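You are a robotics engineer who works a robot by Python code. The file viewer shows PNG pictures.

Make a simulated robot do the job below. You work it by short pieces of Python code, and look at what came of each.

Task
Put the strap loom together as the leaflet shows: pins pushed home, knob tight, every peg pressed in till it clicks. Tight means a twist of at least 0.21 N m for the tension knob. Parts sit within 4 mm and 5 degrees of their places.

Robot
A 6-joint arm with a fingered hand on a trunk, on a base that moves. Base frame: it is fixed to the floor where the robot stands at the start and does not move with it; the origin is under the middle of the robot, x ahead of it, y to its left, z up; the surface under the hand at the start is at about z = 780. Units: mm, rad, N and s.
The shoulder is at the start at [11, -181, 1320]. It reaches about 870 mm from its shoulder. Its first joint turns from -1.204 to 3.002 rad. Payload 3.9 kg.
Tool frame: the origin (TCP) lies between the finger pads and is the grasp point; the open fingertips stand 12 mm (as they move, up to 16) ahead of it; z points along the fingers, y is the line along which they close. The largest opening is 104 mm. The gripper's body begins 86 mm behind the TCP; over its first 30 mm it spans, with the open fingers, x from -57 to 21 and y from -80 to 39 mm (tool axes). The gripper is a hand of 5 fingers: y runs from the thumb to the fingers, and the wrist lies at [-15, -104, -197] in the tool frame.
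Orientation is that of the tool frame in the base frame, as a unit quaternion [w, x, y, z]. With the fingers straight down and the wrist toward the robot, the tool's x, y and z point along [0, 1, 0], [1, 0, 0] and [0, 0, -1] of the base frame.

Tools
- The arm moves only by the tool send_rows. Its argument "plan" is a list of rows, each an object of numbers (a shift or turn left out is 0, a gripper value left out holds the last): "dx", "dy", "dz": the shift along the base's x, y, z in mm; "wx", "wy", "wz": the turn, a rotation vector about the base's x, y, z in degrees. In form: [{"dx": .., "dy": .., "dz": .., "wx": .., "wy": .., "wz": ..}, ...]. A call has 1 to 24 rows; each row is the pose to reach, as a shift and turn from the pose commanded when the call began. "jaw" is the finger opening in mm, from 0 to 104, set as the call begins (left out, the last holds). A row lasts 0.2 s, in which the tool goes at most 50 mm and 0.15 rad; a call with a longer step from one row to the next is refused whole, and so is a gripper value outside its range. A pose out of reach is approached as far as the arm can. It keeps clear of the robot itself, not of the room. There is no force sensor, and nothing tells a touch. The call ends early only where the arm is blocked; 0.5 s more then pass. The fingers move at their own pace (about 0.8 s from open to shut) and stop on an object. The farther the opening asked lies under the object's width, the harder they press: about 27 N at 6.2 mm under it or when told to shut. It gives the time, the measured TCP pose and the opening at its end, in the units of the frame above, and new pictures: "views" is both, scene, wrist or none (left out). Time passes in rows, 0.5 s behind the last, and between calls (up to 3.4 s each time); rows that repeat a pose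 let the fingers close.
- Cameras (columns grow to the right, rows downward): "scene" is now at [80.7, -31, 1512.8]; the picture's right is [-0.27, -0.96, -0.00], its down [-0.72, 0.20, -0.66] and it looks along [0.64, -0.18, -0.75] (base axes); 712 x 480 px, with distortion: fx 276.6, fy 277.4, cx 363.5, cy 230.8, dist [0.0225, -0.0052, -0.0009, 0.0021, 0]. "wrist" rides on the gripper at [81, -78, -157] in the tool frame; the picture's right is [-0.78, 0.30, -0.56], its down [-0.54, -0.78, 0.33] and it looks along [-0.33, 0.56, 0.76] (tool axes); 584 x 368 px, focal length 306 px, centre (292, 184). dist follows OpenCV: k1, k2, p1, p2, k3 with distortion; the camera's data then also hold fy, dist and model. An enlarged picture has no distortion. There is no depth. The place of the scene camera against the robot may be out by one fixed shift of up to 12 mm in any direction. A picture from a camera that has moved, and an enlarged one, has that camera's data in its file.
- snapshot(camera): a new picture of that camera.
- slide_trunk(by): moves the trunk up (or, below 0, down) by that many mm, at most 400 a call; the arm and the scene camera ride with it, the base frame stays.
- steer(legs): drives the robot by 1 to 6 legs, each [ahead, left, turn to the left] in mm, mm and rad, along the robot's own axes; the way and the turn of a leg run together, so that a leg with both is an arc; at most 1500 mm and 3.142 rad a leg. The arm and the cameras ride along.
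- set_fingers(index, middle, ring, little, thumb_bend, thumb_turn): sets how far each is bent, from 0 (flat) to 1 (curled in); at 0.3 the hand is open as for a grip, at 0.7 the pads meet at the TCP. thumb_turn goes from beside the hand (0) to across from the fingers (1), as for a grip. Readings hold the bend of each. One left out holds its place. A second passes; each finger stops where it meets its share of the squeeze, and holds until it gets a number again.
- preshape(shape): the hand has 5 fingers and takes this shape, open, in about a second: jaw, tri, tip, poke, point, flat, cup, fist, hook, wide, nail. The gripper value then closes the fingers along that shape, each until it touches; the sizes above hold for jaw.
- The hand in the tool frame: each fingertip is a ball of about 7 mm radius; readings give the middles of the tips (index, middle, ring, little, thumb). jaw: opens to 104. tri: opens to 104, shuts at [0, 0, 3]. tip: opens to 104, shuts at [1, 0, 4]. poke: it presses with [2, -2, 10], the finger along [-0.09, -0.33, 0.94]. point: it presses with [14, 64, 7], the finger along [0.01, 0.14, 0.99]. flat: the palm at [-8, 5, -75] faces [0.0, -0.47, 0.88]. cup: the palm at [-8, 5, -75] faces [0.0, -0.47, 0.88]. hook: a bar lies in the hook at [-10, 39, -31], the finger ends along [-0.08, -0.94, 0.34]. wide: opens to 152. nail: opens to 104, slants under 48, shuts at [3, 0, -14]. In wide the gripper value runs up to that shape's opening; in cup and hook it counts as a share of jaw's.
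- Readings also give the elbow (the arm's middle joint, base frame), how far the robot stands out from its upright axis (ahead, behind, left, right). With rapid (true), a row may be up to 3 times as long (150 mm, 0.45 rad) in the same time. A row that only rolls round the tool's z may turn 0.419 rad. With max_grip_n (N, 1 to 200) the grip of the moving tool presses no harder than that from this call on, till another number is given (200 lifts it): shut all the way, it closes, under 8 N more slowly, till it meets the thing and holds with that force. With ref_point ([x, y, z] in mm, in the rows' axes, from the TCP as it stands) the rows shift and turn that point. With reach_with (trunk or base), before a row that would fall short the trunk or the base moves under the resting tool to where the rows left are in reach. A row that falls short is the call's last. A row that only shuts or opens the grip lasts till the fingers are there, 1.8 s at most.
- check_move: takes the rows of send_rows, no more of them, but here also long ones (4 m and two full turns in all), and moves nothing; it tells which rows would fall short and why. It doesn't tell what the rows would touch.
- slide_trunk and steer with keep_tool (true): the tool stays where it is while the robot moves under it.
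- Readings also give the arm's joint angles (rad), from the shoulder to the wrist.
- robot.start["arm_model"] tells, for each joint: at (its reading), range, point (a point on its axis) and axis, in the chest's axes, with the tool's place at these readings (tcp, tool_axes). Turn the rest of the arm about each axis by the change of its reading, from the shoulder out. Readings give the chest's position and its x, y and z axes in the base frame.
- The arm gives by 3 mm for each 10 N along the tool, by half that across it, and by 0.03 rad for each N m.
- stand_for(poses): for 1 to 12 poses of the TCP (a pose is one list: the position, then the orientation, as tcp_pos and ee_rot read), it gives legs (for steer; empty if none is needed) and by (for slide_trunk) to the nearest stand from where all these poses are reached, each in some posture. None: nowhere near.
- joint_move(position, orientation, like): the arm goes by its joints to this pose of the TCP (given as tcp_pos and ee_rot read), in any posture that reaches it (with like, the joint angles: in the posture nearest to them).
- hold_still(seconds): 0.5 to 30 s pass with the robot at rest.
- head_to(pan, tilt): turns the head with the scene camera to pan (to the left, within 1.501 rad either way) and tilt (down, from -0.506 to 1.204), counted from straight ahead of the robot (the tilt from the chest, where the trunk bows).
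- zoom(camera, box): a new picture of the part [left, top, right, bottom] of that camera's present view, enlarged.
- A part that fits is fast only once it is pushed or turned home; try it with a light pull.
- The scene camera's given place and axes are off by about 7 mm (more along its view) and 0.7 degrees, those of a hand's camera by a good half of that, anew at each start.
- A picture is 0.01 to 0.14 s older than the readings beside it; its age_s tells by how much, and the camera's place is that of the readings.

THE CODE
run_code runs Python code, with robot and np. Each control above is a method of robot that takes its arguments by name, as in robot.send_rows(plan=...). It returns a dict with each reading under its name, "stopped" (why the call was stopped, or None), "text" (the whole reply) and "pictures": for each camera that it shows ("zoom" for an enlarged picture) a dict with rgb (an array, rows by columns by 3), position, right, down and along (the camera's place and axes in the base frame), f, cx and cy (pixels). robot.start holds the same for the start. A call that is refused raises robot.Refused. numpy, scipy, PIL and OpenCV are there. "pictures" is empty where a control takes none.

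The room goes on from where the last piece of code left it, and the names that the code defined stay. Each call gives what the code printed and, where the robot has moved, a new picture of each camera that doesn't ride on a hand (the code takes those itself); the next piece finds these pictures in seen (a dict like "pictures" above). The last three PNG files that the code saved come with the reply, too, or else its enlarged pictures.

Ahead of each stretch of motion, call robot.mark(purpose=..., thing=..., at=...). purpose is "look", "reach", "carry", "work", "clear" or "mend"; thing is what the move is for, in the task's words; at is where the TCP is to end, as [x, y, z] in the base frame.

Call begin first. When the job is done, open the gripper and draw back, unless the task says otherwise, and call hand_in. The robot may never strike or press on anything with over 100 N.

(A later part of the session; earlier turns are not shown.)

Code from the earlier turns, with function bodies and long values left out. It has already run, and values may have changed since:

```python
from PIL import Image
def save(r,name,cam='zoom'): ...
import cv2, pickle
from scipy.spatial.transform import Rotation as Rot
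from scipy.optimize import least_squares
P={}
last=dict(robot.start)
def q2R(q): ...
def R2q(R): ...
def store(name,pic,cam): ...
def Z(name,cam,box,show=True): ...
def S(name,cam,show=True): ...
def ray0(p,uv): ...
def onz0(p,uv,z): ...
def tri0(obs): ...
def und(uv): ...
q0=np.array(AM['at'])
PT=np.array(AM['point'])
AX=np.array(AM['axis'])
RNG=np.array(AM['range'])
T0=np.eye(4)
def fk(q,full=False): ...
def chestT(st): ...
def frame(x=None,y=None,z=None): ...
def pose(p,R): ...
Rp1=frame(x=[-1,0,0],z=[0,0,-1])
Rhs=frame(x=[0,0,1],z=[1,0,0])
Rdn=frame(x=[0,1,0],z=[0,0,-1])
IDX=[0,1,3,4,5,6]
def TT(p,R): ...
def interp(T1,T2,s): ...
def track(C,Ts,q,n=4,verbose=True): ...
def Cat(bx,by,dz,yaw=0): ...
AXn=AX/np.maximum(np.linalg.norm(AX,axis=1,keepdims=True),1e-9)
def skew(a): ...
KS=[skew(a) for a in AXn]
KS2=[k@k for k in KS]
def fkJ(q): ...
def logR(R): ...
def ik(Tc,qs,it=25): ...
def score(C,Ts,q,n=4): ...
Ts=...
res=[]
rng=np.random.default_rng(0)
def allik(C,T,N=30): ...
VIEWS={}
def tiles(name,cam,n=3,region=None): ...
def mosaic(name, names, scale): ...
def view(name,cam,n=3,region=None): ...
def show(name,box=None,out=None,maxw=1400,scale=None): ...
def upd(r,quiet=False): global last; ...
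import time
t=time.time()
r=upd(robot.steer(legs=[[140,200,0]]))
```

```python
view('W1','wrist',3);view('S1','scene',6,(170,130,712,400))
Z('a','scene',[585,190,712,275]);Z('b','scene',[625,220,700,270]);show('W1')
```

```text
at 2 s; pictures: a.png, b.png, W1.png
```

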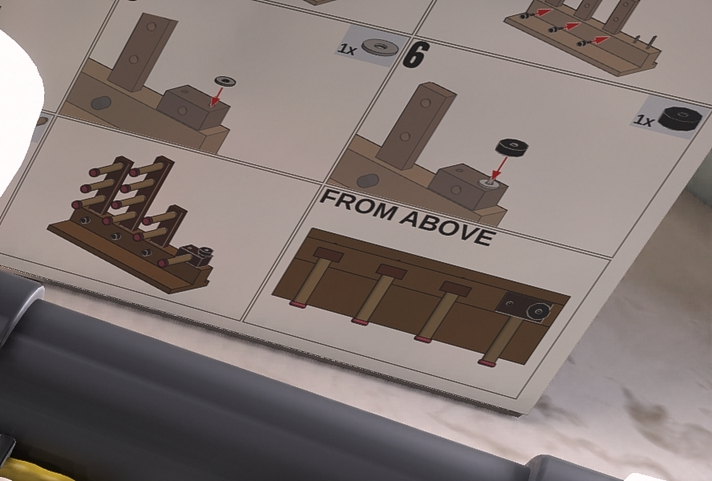

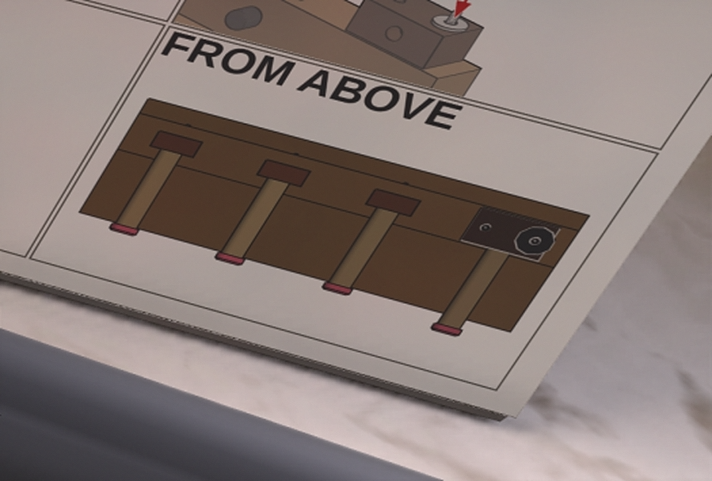

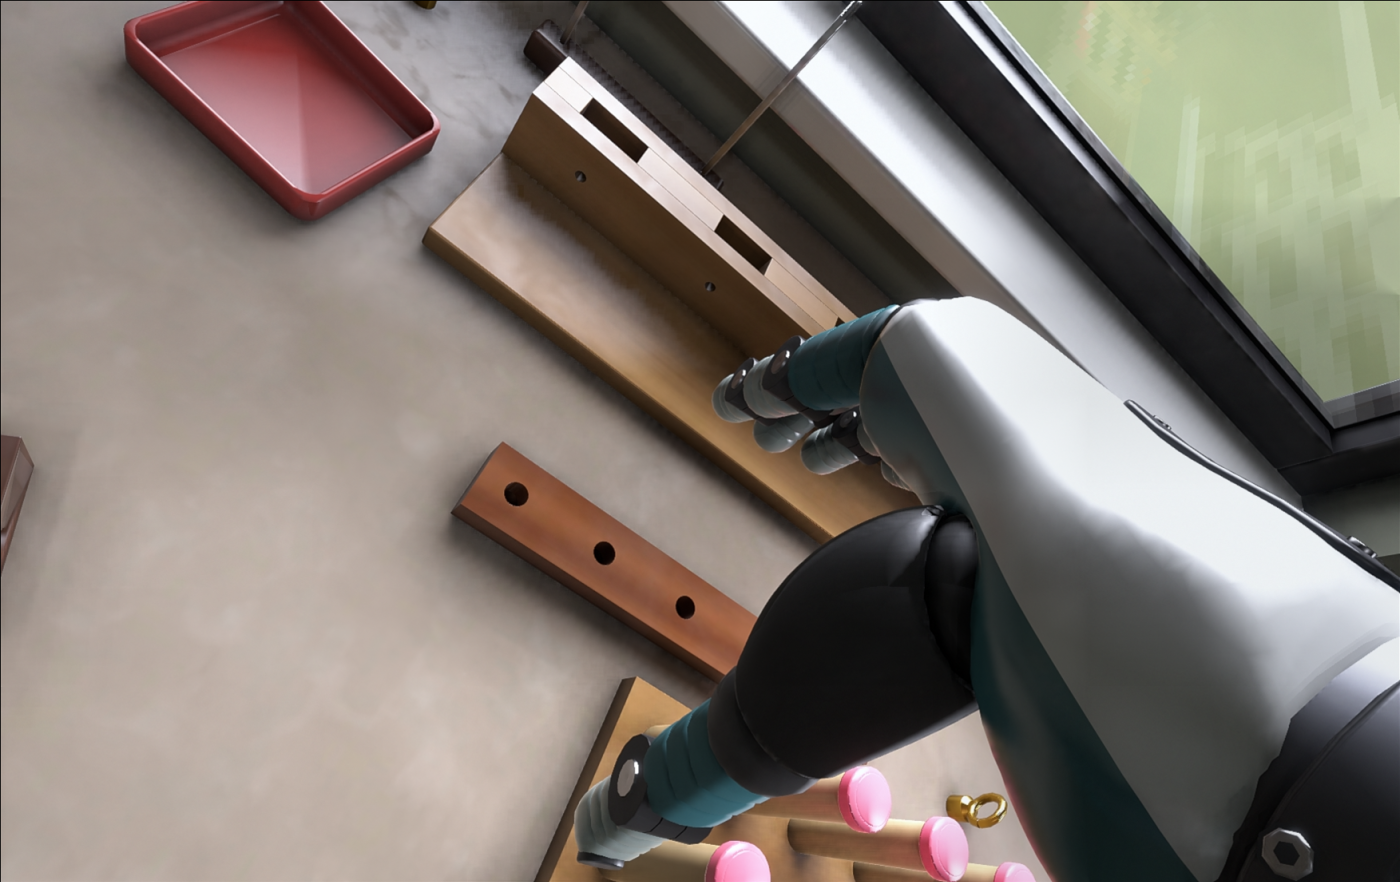

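```python
def cur(): return TT(np.array(last['tcp_pos'],float),q2R(last['ee_rot']))
def Rz(d): return Rot.from_euler('z',d,degrees=True).as_matrix()
def Rx(d): return Rot.from_euler('x',d,degrees=True).as_matrix()
def Ry(d): return Rot.from_euler('y',d,degrees=True).as_matrix()
def dense(Ts,blend=0.0,N=200):
    # poses along the way points, corners rounded
    seq=[]
    for a,b in zip(Ts[:-1],Ts[1:]):
        L=max(np.linalg.norm(b[:3,3]-a[:3,3]),np.linalg.norm(logR(b[:3,:3]@a[:3,:3].T))*333,1e-6)
        n=max(2,int(L/1.0))
        seq+= [interp(a,b,s) for s in np.linspace(0,1,n,endpoint=False)]
    seq.append(Ts[-1])
    p=np.array([T[:3,3] for T in seq]);q=Rot.from_matrix(np.array([T[:3,:3] for T in seq])).as_quat()
    for i in range(1,len(q)):
        if q[i]@q[i-1]<0:q[i]*=-1
    k=int(min(blend,len(seq)//2-1))
    if k>1 and len(Ts)>2:
        v=np.c_[p,q];pad=np.r_[2*v[0]-v[k:0:-1],v,2*v[-1]-v[-2:-k-2:-1]]
        w=np.hanning(2*k+1);w/=w.sum()
        v=np.array([np.convolve(pad[:,j],w,'valid') for j in range(7)]).T;p=v[:,:3];q=v[:,3:]
    return p,Rot.from_quat(q)
def mkrows(Ts,T0_=None,speed=40,blend=30,nmin=2,ease=True):
    T0_=cur() if T0_ is None else T0_
    p,R=dense([T0_]+list(Ts),blend)
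    ds=np.maximum(np.linalg.norm(np.diff(p,axis=0),axis=1),(R[1:]*R[:-1].inv()).magnitude()*333)
    s=np.r_[0,np.cumsum(ds)];L=s[-1]
    n=max(nmin,int(np.ceil(L/speed)))
    while True:
        w=np.ones(n)
        if ease and n>=3:
            w[0]=w[-1]=0.45
            if n>=6: w[0]=w[-1]=0.35;w[1]=w[-2]=0.75
        if L*w.max()/w.sum()<=speed: break
        n+=1
    ss=np.cumsum(w)/w.sum()*L;rows=[];poses=[]
    for si in ss:
        i=min(max(np.searchsorted(s,si),1),len(s)-1);a=np.clip((si-s[i-1])/max(s[i]-s[i-1],1e-9),0,1)
        T=interp(TT(p[i-1],R[i-1].as_matrix()),TT(p[i],R[i].as_matrix()),a);poses.append(T)
    return poses
def torows(poses,T0_):
    rows=[]
    for T in poses:
        d=T[:3,3]-T0_[:3,3];w=np.degrees(Rot.from_matrix(T[:3,:3]@T0_[:3,:3].T).as_rotvec())
        rows.append({k:round(float(v),3) for k,v in zip(('dx','dy','dz','wx','wy','wz'),np.r_[d,w])})
    return rows
LOG=[]
def go(Ts,jaw=None,speed=44,blend=30,nmin=2,hold=0,check=False,ease=True,**kw):
    if isinstance(Ts,np.ndarray): Ts=[Ts]
    Tc=cur();poses=mkrows(Ts,Tc,speed,blend,nmin,ease);poses+= [poses[-1]]*hold
    if check:
        step=int(np.ceil(len(poses)/24));r=robot.check_move(plan=torows(poses[::-1][::step][::-1],Tc));print(len(poses),'rows;',r['text']);return r
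    nc=int(np.ceil(len(poses)/24));per=int(np.ceil(len(poses)/nc));ref=Tc
    for i in range(nc):
        ch=poses[i*per:(i+1)*per];a=dict(plan=torows(ch,ref),**kw)
        if jaw is not None and i==0:a['jaw']=float(jaw)
        r=upd(robot.send_rows(**a),quiet=i<nc-1);ref=ch[-1]
        if r['stopped']: print(r['text']);break
    e=cur();print('  off target',(e[:3,3]-Ts[-1][:3,3]).round(2),np.degrees(logR(e[:3,:3]@Ts[-1][:3,:3].T)).round(2))
    LOG.append((Ts[-1],e));return r
Tm=TT([575,-50,950],Rz(55)@Rdn)
track(chestT(last),[Tm,TT([615,190,930],Rp1)],np.array(last['joint angles']))
go([Tm,TT([615,190,930],Rp1)],check=True)
```

```text
[575. -50. 950.] q [ 0.17  0.5   1.98  0.99 -1.58 -0.62] err 0.0 worst 0.0 elbow [ 231. -138. 1039.] wrist [ 527. -144. 1147.]
[615. 190. 930.] q [ 0.5  -0.3   1.53  0.4  -1.92 -1.27] err 0.0 worst 0.0 elbow [ 327.  118. 1056.] wrist [ 630.   86. 1127.]
15 rows; would fall short: row 13, 14, 15 (row 13: the arm would meet the robot's body; short by 4.0 mm and 0.017 rad; another posture of the arm reaches the last pose; with reach_with the robot looks for a place from which the rows are in reach)
fingertips at the last pose, as now bent (base frame): [[609.0, 249.0, 928.0], [626.0, 250.0, 927.0], [643.0, 250.0, 931.0], [658.0, 248.0, 950.0], [615.0, 132.0, 929.0]]
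at 2 s; pictures: scene
```

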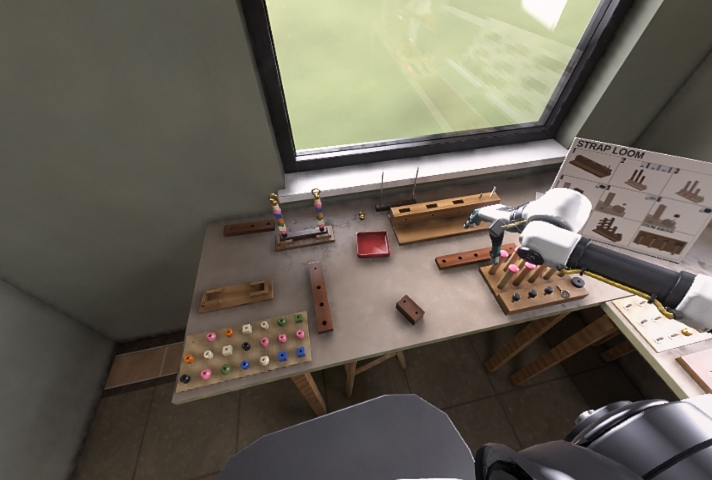

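```python
def chk(Ts,verbose=True):
    Tc=cur();r=robot.check_move(plan=torows(Ts,Tc));t=r['text'].split('fingertips')[0].strip()
    if verbose: print(t)
    return t
C=chestT(last);qn=np.array(last['joint angles'])
for p in [(615,60,930),(615,100,930),(615,130,930),(615,60,850),(615,100,850),(615,130,850),(615,60,797),(615,100,797),(615,130,797)]:
    q=track(C,[Tm,TT(p,Rp1)],qn,verbose=False)[-1];print(p,q[IDX].round(2),chk([Tm,TT(p,Rp1)],False)[:140])
print(robot.stand_for(poses=[pose([615,190,797],Rp1),pose([615,190,880],Rp1)])['text'])
```

```text
(615, 60, 930) [ 0.48  0.06  1.6   0.77 -1.97 -1.24] every row is in reach
(615, 100, 930) [ 0.49 -0.06  1.6   0.65 -1.97 -1.25] every row is in reach
(615, 130, 930) [ 0.49 -0.14  1.58  0.57 -1.96 -1.25] every row is in reach
(615, 60, 850) [ 0.45  0.04  1.39  0.7  -1.78 -1.41] every row is in reach
(615, 100, 850) [ 0.44 -0.05  1.39  0.61 -1.77 -1.4 ] every row is in reach
(615, 130, 850) [ 0.45 -0.13  1.38  0.54 -1.76 -1.39] every row is in reach
(615, 60, 797) [ 0.46  0.04  1.2   0.68 -1.64 -1.53] every row is in reach
(615, 100, 797) [ 0.45 -0.05  1.21  0.6  -1.62 -1.5 ] every row is in reach
(615, 130, 797) [ 0.45 -0.11  1.2   0.54 -1.61 -1.49] every row is in reach
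legs: []
by: -100.0
at 2 s; pictures: scene
```

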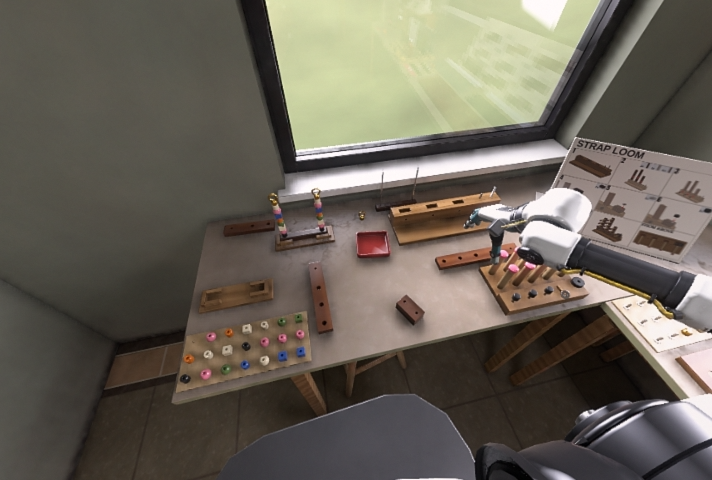

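```python
qA1=np.array([.45,-.1,0,1.3,.5,-1.7,-1.4]);qB=np.array([.3,.3,0,1.5,2.1,.7,-.4]);qA2=np.array([.2,.7,0,1.5,.7,-1.0,0])
def ev(C,T,qs):
    q,e=ik(np.linalg.inv(C)@T,qs,60);J=fkJ(q)[2]
    return '%s e%.0f sv%.2f'%(q[IDX].round(2).tolist(),e,np.linalg.svd(J,compute_uv=False)[-1])
for st in [(140,200,0,0.2),(140,200,-50,0.2),(140,260,0,0),(140,260,-50,0),(140,200,-50,0.15)]:
    C=Cat(*st);print(st)
    for T,qs in [(TT([615,190,900],Rp1),qA1),(TT([615,190,797],Rp1),qA1),(TT([800,-150,1000],Rhs),qB),(TT([800,-150,935],Rhs),qB),(TT([640,-290,797],Rdn),qA2),(TT([640,-290,950],Rdn),qA2),(TT([800,-255,980],Rhs),qB)]:
        print('  ',T[:3,3],ev(C,T,qs))
```

```text
(140, 200, 0, 0.2)
   [615. 190. 900.] [0.35, -0.05, 1.68, 0.61, -1.83, -1.13] e0 sv0.48
   [615. 190. 797.] [0.32, -0.04, 1.39, 0.59, -1.56, -1.32] e0 sv0.51
   [ 800. -150. 1000.] [0.17, 0.45, 1.53, 2.14, 0.84, -0.18] e0 sv0.32
   [ 800. -150.  935.] [0.21, 0.35, 1.3, 1.87, 0.75, 0.07] e0 sv0.25
   [ 640. -290.  797.] [-0.06, 0.83, 1.25, 0.92, -0.65, -0.07] e0 sv0.25
   [ 640. -290.  950.] [-0.36, 1.32, 1.66, 1.13, -0.65, 0.36] e33 sv0.13
   [ 800. -255.  980.] [0.18, 0.62, 1.31, 2.14, 0.7, 0.06] e0 sv0.26
(140, 200, -50, 0.2)
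   [615. 190. 900.] [0.4, -0.05, 1.79, 0.63, -1.95, -1.04] e0 sv0.43
   [615. 190. 797.] [0.33, -0.05, 1.55, 0.59, -1.69, -1.23] e0 sv0.52
   [ 800. -150. 1000.] [0.16, 0.53, 1.67, 2.31, 0.92, -0.31] e0 sv0.36
   [ 800. -150.  935.] [0.17, 0.43, 1.49, 2.09, 0.82, -0.13] e0 sv0.30
   [ 640. -290.  797.] [-0.18, 0.97, 1.42, 0.93, -0.67, 0.12] e0 sv0.26
   [ 640. -290.  950.] [-0.69, 1.8, 1.71, 1.31, -0.31, 0.64] e72 sv0.13
   [ 800. -255.  980.] [0.14, 0.73, 1.46, 2.35, 0.78, -0.09] e0 sv0.32
(140, 260, 0, 0)
   [615. 190. 900.] [0.45, -0.14, 1.53, 0.56, -1.89, -1.31] e0 sv0.51
   [615. 190. 797.] [0.44, -0.11, 1.21, 0.55, -1.61, -1.49] e0 sv0.44
   [ 800. -150. 1000.] [0.36, 0.32, 1.32, 2.06, 0.58, -0.22] e0 sv0.22
   [ 800. -150.  935.] [0.43, 0.23, 1.03, 1.61, 0.54, 0.2] e0 sv0.15
   [ 640. -290.  797.] [0.51, 0.63, 0.73, 0.93, -0.81, -0.64] e0 sv0.18
   [ 640. -290.  950.] [0.33, 0.85, 1.33, 0.94, -1.1, -0.21] e0 sv0.32
   [ 800. -255.  980.] [0.48, 0.45, 0.99, 1.84, 0.41, 0.14] e0 sv0.13
(140, 260, -50, 0)
   [615. 190. 900.] [0.49, -0.15, 1.63, 0.58, -2.01, -1.22] e2 sv0.46
   [615. 190. 797.] [0.43, -0.13, 1.39, 0.54, -1.75, -1.4] e0 sv0.51
   [ 800. -150. 1000.] [0.35, 0.38, 1.46, 2.29, 0.65, -0.42] e0 sv0.28
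   [ 800. -150.  935.] [0.37, 0.3, 1.27, 1.98, 0.56, -0.14] e0 sv0.21
   [ 640. -290.  797.] [0.39, 0.7, 1.01, 0.9, -0.92, -0.44] e0 sv0.28
   [ 640. -290.  950.] [0.35, 0.93, 1.41, 0.98, -1.18, -0.13] e0 sv0.29
   [ 800. -255.  980.] [0.43, 0.54, 1.18, 2.24, 0.46, -0.2] e0 sv0.20
(140, 200, -50, 0.15)
   [615. 190. 900.] [0.43, -0.13, 1.74, 0.57, -1.97, -1.1] e0 sv0.44
   [615. 190. 797.] [0.36, -0.11, 1.5, 0.54, -1.7, -1.27] e0 sv0.52
   [ 800. -150. 1000.] [0.21, 0.45, 1.64, 2.28, 0.86, -0.36] e0 sv0.35
   [ 800. -150.  935.] [0.22, 0.36, 1.45, 2.05, 0.76, -0.16] e0 sv0.28
   [ 640. -290.  797.] [-0.05, 0.88, 1.39, 0.89, -0.77, 0.02] e0 sv0.30
   [ 640. -290.  950.] [-0.15, 1.29, 1.7, 1.14, -0.86, 0.3] e31 sv0.13
   [ 800. -255.  980.] [0.21, 0.65, 1.43, 2.33, 0.72, -0.15] e0 sv0.30
at 2 s; pictures: none, as the robot has not moved
```

```python
robot.mark(purpose='reach',thing='three-hole upright',at=[615,190,797])
Tm=TT([580,-90,945],Rz(55)@Rdn)
go(Tm)
view('W2','wrist',3);view('S2','scene',6,(170,130,712,400))
show('W2')
```

```text
t 4.8 tcp [579.7, -88.8, 944.1] rot [0.001, 0.302, 0.953, 0.001] open 103.8 q [0.176, 0.609, 0.0, 1.909, 1.091, -1.513, -0.656] stopped None
  off target [-0.3  1.2 -0.9] [ 0.07 -0.14 -0.17]
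at 5 s; pictures: scene, W2.png
```

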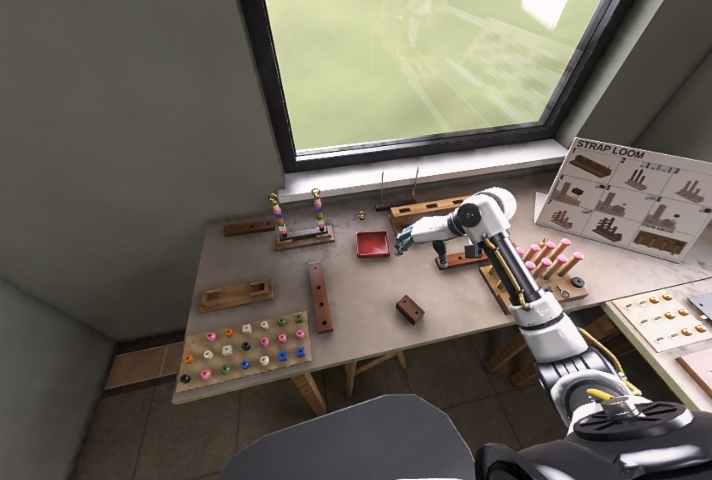

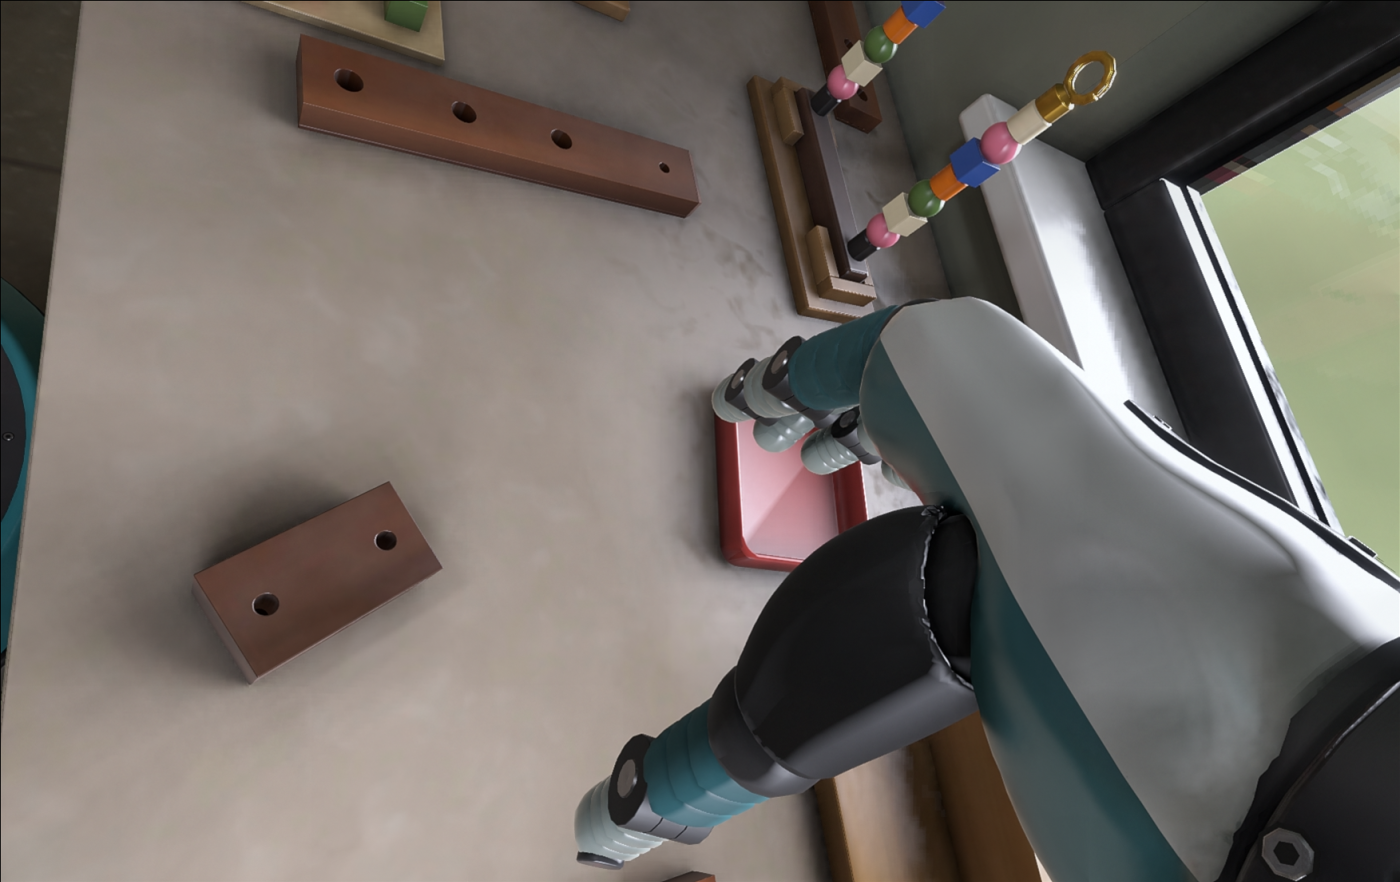

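```python
def proj0(p,X):
    d=np.asarray(X,float)-p['position'];z=d@p['along']
    return np.stack([p['cx']+p['f']*(d@p['right'])/z,p['cy']+p['f']*(d@p['down'])/z],-1)
for n in('S0','S1','S2'): print(n,P[n]['rgb'].shape,proj0(P[n],[[750,230,798],[520,230,780],[850,-500,880],[430,-540,780]]).round(0).tolist())
show('S1',(750,250,2150,1250),'a');show('S0',(880,250,2280,1250),'b');show('S2',(1750,450,2750,1150),'c')
```

```text
S0 (1609, 3428, 3) [[906.0, 806.0], [905.0, 1197.0], [2073.0, 360.0], [2451.0, 975.0]]
S1 (1611, 3195, 3) [[778.0, 807.0], [848.0, 1248.0], [1959.0, 325.0], [2455.0, 1003.0]]
S2 (1611, 3195, 3) [[778.0, 806.0], [848.0, 1248.0], [1958.0, 325.0], [2454.0, 1003.0]]
at 5 s; pictures: a.png, b.png, c.png
```

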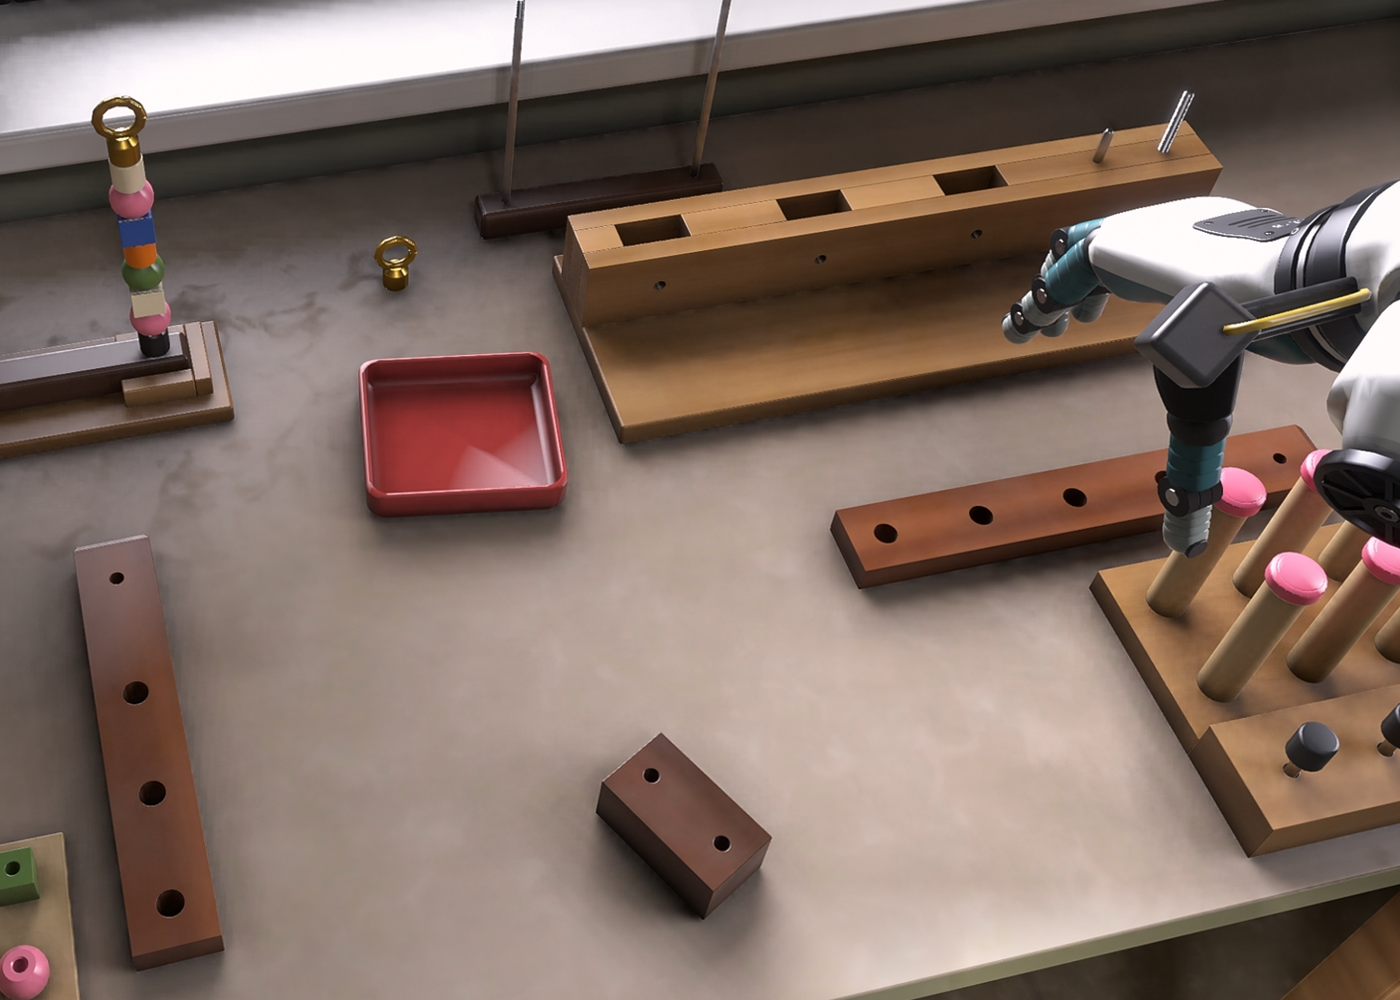

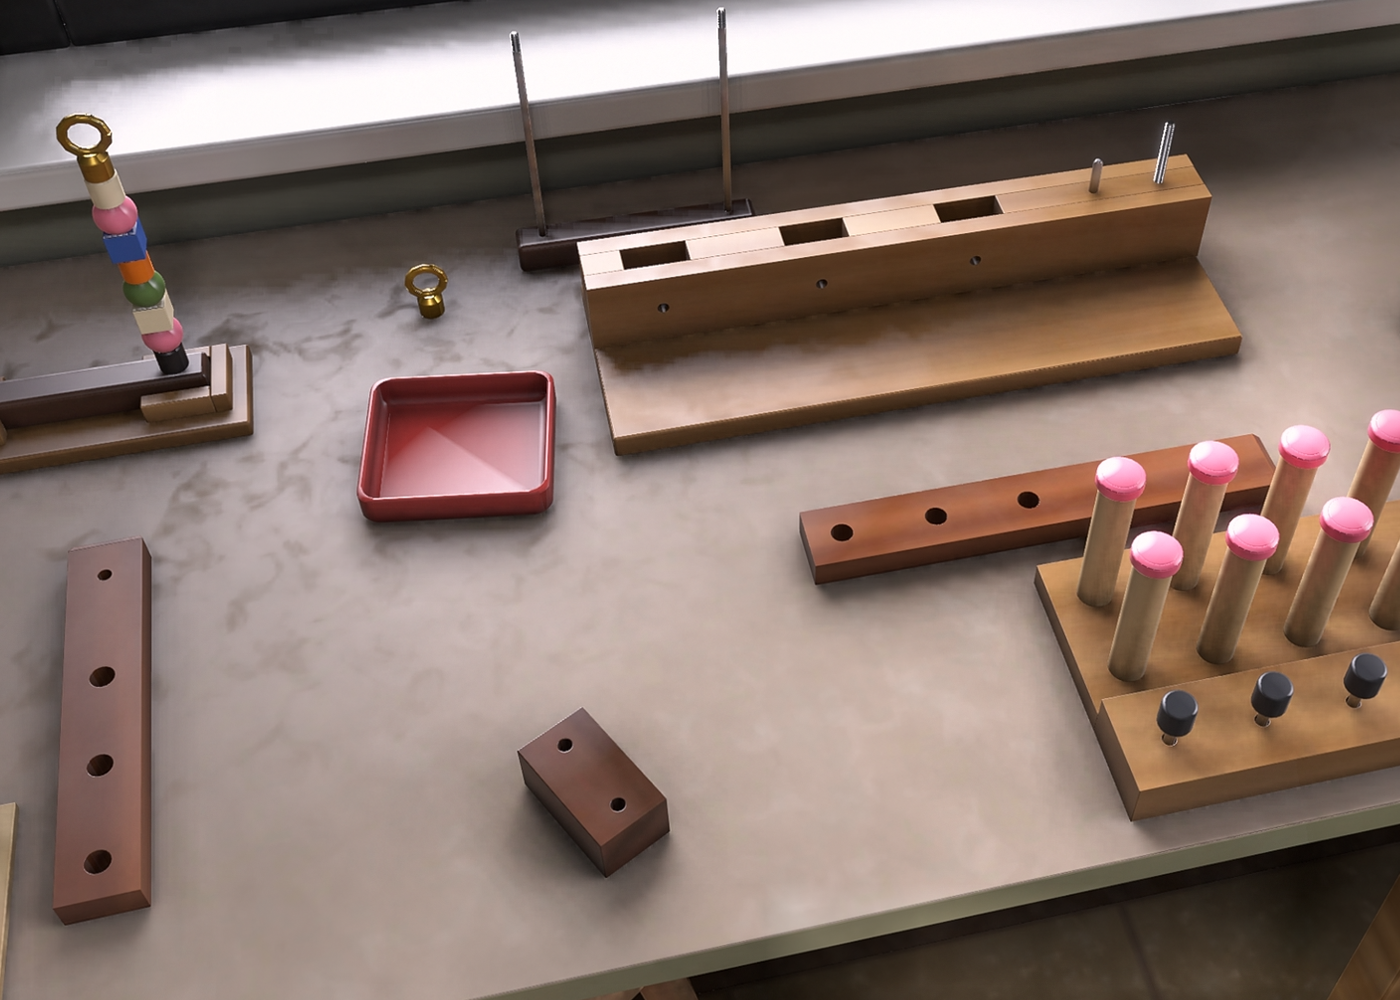

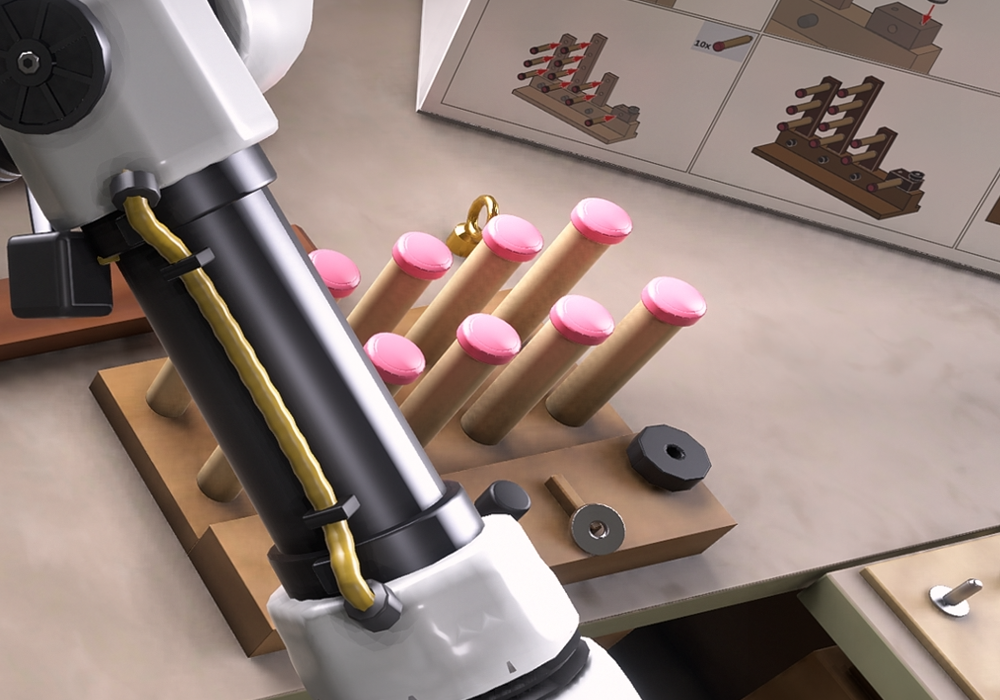

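```python
OBS=[]  # (view, point, uv)
def addobs(v,d,off=(0,0),s=1.0):
    for k,uv in d.items(): OBS.append((v,k,(np.array(uv,float)+0.5)/s-0.5+np.array(off)))
sw=1400/1753
addobs('W0',dict(p2h1=(295,65),p2h2=(390,140),pin3=(650,60),bFR=(836,192),bBR=(849,161),inR=(788,231),washer=(585,662),knob=(709,670),rFLlow=(199,490),rFL=(202,469),rML=(295,372),p2c2=(231,55),studfoot=(817,150),guidefoot=(773,106)),s=sw)
addobs('W1',dict(p2h1=(516,494),p2h2=(604,553),p2h3=(685,607),p2c1=(503,442),p2c2=(452,512),pin1=(580,176),pin2=(710,287),bFL=(533,94),bBL=(568,58),inL=(503,153),m1a=(580,112),m1b=(595,97),m1c=(649,148),m1d=(637,161),rBL=(636,677)),s=sw)
addobs('W2',dict(p1h1=(348,80),p1h2=(464,112),p1h3=(561,139),p1pin=(664,167),p1c1=(301,35),p1c2=(302,103),p1c2low=(299,127),blh1=(265,604),blh2=(385,540),blc1=(194,575),blc2=(389,482),blc3=(442,567),blc4=(257,677)),s=sw)
addobs('S1',dict(p2h1=(885,533),p2h2=(981,515),p2h3=(1074,497),p2pin=(1280,458),p2c1=(837,510),p2c2=(864,570),pin1=(660,286),pin2=(821,259),pin3=(977,234),bFL=(587,267),bBL=(568,215),bFR=(1222,168),bBR=(1187,121),inL=(583,328),m1a=(624,247),m1b=(615,224),m1c=(682,214),m1d=(692,236),
  p1h1=(171,903),p1h2=(152,792),p1h3=(135,692),p1pin=(117,578),p1c1=(133,955),p1c2=(222,937),p1c2low=(223,951),blh1=(722,843),blh2=(651,775),blc1=(712,892),blc2=(603,783),blc3=(661,733),blc4=(771,837),rFLlow=(1250,856),rFL=(1274,830),rML=(1211,727),rBL=(1099,571),studfoot=(1165,149),guidefoot=(1098,159)),off=(750,250))
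addobs('S0',dict(p2h1=(842,532),p2h2=(936,516),p2h3=(1028,499),p2c1=(800,513),p2c2=(813,562),pin1=(663,308),pin2=(822,284),pin3=(975,260),bFL=(586,290),bBL=(578,241),bFR=(1211,196),bBR=(1187,155),inL=(595,348),inR=(1197,256),m1a=(624,269),m1b=(620,249),m1c=(685,240),m1d=(691,260),
  p1h1=(97,861),p1h2=(100,765),p1h3=(102,676),p1pin=(105,574),p1c1=(53,909),p1c2=(140,889),p1c2low=(150,906),blh1=(618,804),blh2=(565,745),blc1=(601,847),blc2=(518,751),blc3=(583,708),blc4=(666,797),rFLlow=(1131,821),rFL=(1137,793),rML=(1102,699),rBL=(1037,565),studfoot=(1159,180),guidefoot=(1094,190)),off=(880,250))
addobs('S2',dict(washer=(597,529),knob=(675,451),rFLlow=(248,657),rML=(209,525),rBL=(98,371)),off=(1750,450))
CAL={'wrist':np.zeros(6),'scene':np.zeros(6)};PV={}
def camRp(p):
    R=np.array([p['right'],p['down'],p['along']],float).T;U,_,Vt=np.linalg.svd(R);return U@Vt,np.array(p['position'],float)
def expR(w): return cv2.Rodrigues(np.asarray(w,float))[0]
def campose(n,cal=None,pv=None):
    p=P[n]
    if 'Rp' not in p: p['Rp']=camRp(p)
    R,t=p['Rp'];c=(cal or CAL)[p['cam']];v=(PV if pv is None else pv).get(n)
    t=t+R@c[:3];R=R@expR(c[3:]*0.01)
    if v is not None: t=t+v[:3];R=expR(v[3:]*0.01)@R
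    return R,t
def proj(n,X,Rt=None):
    R,t=Rt or campose(n);p=P[n];c=(np.asarray(X,float)-t)@R
    return np.stack([p['cx']+p['f']*c[...,0]/c[...,2],p['cy']+p['f']*c[...,1]/c[...,2]],-1)
def ray(n,uv):
    R,t=campose(n);p=P[n];d=R@np.array([(uv[0]-p['cx'])/p['f'],(uv[1]-p['cy'])/p['f'],1]);return t,d/np.linalg.norm(d)
def onz(n,uv,z):
    o,d=ray(n,uv);return o+d*(z-o[2])/d[2]
def tri(obs):
    A=np.zeros((3,3));b=np.zeros(3);rs=[ray(n,uv) for n,uv in obs]
    for o,d in rs: M=np.eye(3)-np.outer(d,d);A+=M;b+=M@o
    x=np.linalg.solve(A,b);return x,[round(float(np.linalg.norm(np.cross(x-o,d))),2) for o,d in rs]
def BA(sig_t=0.4,sig_r=0.1):
    global CAL,PV,X
    ks=[k for k in dict.fromkeys(o[1] for o in OBS) if sum(o[1]==k for o in OBS)>1];vs=list(dict.fromkeys(o[0] for o in OBS))
    X0=np.array([tri([(v,uv) for v,kk,uv in OBS if kk==k])[0] for k in ks])
    by={v:([ks.index(k) for vv,k,uv in OBS if vv==v and k in ks],np.array([uv for vv,k,uv in OBS if vv==v and k in ks])) for v in vs}
    def un(x): return {'wrist':x[:6],'scene':x[6:12]},{v:x[12+6*i:18+6*i] for i,v in enumerate(vs)},x[12+6*len(vs):].reshape(-1,3)
    def f(x):
        cal,pv,Xs=un(x);r=[]
        for v in vs: r.append((proj(v,Xs[by[v][0]],campose(v,cal,pv))-by[v][1]).ravel()/0.8)
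        r.append(cal['wrist']/np.array([2.5,2.5,3,.5,.5,.5]));r.append(cal['scene']/np.array([8,8,10,.9,.9,.9]))
        for v in vs:r.append(pv[v]/np.array([sig_t]*3+[sig_r]*3))
        return np.concatenate(r)
    s=least_squares(f,np.r_[CAL['wrist'],CAL['scene'],np.zeros(6*len(vs)),X0.ravel()],loss='soft_l1',f_scale=2)
    CAL,pv,Xs=un(s.x);PV.update(pv);X=dict(zip(ks,Xs));sd=np.sqrt(np.diag(np.linalg.inv(s.jac.T@s.jac)))
    print('cal',CAL,'\nsd',sd[:12]);
    for v in vs: print(v,'rms %.2f'%np.sqrt(np.mean((proj(v,Xs[by[v][0]])-by[v][1])**2)),pv[v])
    return sd
sd=BA()
for k,x in X.items(): print(k,x)
print(sd[-3:])
```

```text
cal {'wrist': array([ 0.01, -1.  ,  1.74,  0.06, -0.54, -0.2 ]), 'scene': array([ 0.62, -3.52, -7.79, -0.28,  1.05, -0.26])} 
sd [1.72 1.41 2.3  0.29 0.29 0.22 1.48 2.91 2.61 0.32 0.19 0.21]
W0 rms 0.46 [-0.16  0.22 -0.05  0.07  0.06  0.01]
W1 rms 2.47 [ 0.18 -0.26  0.23 -0.05 -0.06 -0.01]
W2 rms 0.33 [-0.02  0.03 -0.2  -0.02  0.    0.01]
S1 rms 0.56 [-0.1   0.15  0.03  0.03 -0.02 -0.01]
S0 rms 0.79 [ 0.14 -0.13 -0.03 -0.03  0.   -0.  ]
S2 rms 0.29 [-0.04 -0.01  0.02 -0.01  0.02  0.01]
p2h1 [ 642.04 -218.98  797.74]
p2h2 [ 639.09 -273.95  797.69]
pin3 [ 813.01 -358.85  822.36]
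bFR [ 805.29 -513.04  846.65]
bBR [ 847.35 -515.58  847.24]
inR [ 802.38 -511.51  798.04]
washer [ 437.3  -483.86  817.24]
knob [ 458.84 -541.46  827.72]
rFLlow [ 436.58 -309.33  780.6 ]
rFL [ 436.9  -309.28  808.13]
rML [ 491.31 -312.55  808.69]
p2c2 [ 623.26 -197.61  796.63]
studfoot [ 827.85 -487.31  847.71]
guidefoot [ 830.88 -443.37  847.38]
p2h3 [ 637.35 -329.67  796.33]
p2c1 [ 663.57 -201.07  796.12]
pin1 [ 822.89 -158.53  822.39]
pin2 [ 818.53 -259.14  821.64]
bFL [ 830.8  -114.15  841.3 ]
bBL [ 871.42 -116.81  844.38]
inL [ 828.26 -115.29  793.53]
m1a [ 837.46 -139.01  846.28]
m1b [ 856.51 -140.57  846.02]
m1c [ 853.68 -181.23  845.8 ]
m1d [ 833.18 -179.23  848.46]
rBL [ 591.47 -317.41  795.37]
p1h1 [543.03 184.04 797.2 ]
p1h2 [598.53 182.78 796.96]
p1h3 [653.65 181.53 796.84]
p1pin [722.2  179.32 797.7 ]
p1c1 [524.25 204.52 796.05]
p1c2 [522.57 164.94 796.1 ]
p1c2low [523.3  165.59 778.66]
blh1 [497.91 -62.12 810.55]
blh2 [537.93 -43.43 810.34]
blc1 [478.35 -49.53 808.63]
blc2 [541.29 -20.47 809.4 ]
blc3 [557.78 -56.02 809.67]
blc4 [494.81 -85.43 810.32]
[0.98 0.96 3.16]
at 5 s; pictures: none, as the robot has not moved
```

```python
r=upd(robot.steer(legs=[[0,65,0]]));print(last['robot x, y, heading'],last['chest position'])
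u1=(X['p1h1']-X['p1pin']);u1[2]=0;u1/=np.linalg.norm(u1)
Rg1=frame(x=u1,z=[0,0,-1]);g1=X['p1pin']+u1*105;print(u1,g1)
Tpre=TT([g1[0],g1[1],880],Rg1)
chk([interp(cur(),Tpre,.5),Tpre,TT([g1[0],g1[1],796],Rg1)])
```

```text
t 6.5 tcp [579.5, -23.7, 945.5] rot [0.0, 0.302, 0.953, 0.001] open 103.8 q [0.178, 0.611, 0.0, 1.906, 1.094, -1.513, -0.658] stopped None
[137.7, 262.5, 0.0] [110.6, 261.0, 1319.1]
[-1.    0.03  0.  ] [617.24 182.08 797.7 ]
every row is in reach
at 6 s; pictures: scene
```

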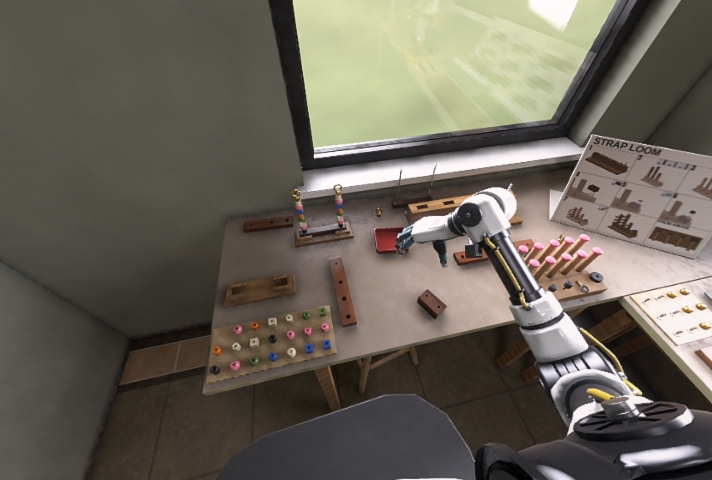

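```python
view('W3','wrist',3);view('S3','scene',6,(200,140,640,380))
Tpre=TT([g1[0],g1[1],865],Rg1)
go([TT([612,150,915],Rz(-8)@Rg1),Tpre],jaw=66,blend=40)
print(last['fingertips'])
view('W4','wrist',3);view('S4','scene',6,(200,140,640,380))
show('W4');show('S4',(300,300,1700,1300),'a')
```

```text
t 9.0 tcp [617.3, 182.1, 864.9] rot [0.001, 0.014, 1.0, -0.001] open 68.8 q [0.445, -0.105, 0.0, 1.443, 0.56, -1.792, -1.344] stopped None
  off target [ 0.06  0.02 -0.1 ] [-0.12 -0.11 -0.1 ]
[[5.9, 40.3, 3.5], [-11.3, 40.7, 4.2], [-26.8, 40.3, -0.3], [-42.7, 41.8, -12.5], [-1.4, -41.0, 4.3]]
at 9 s; pictures: scene, W4.png, a.png
```

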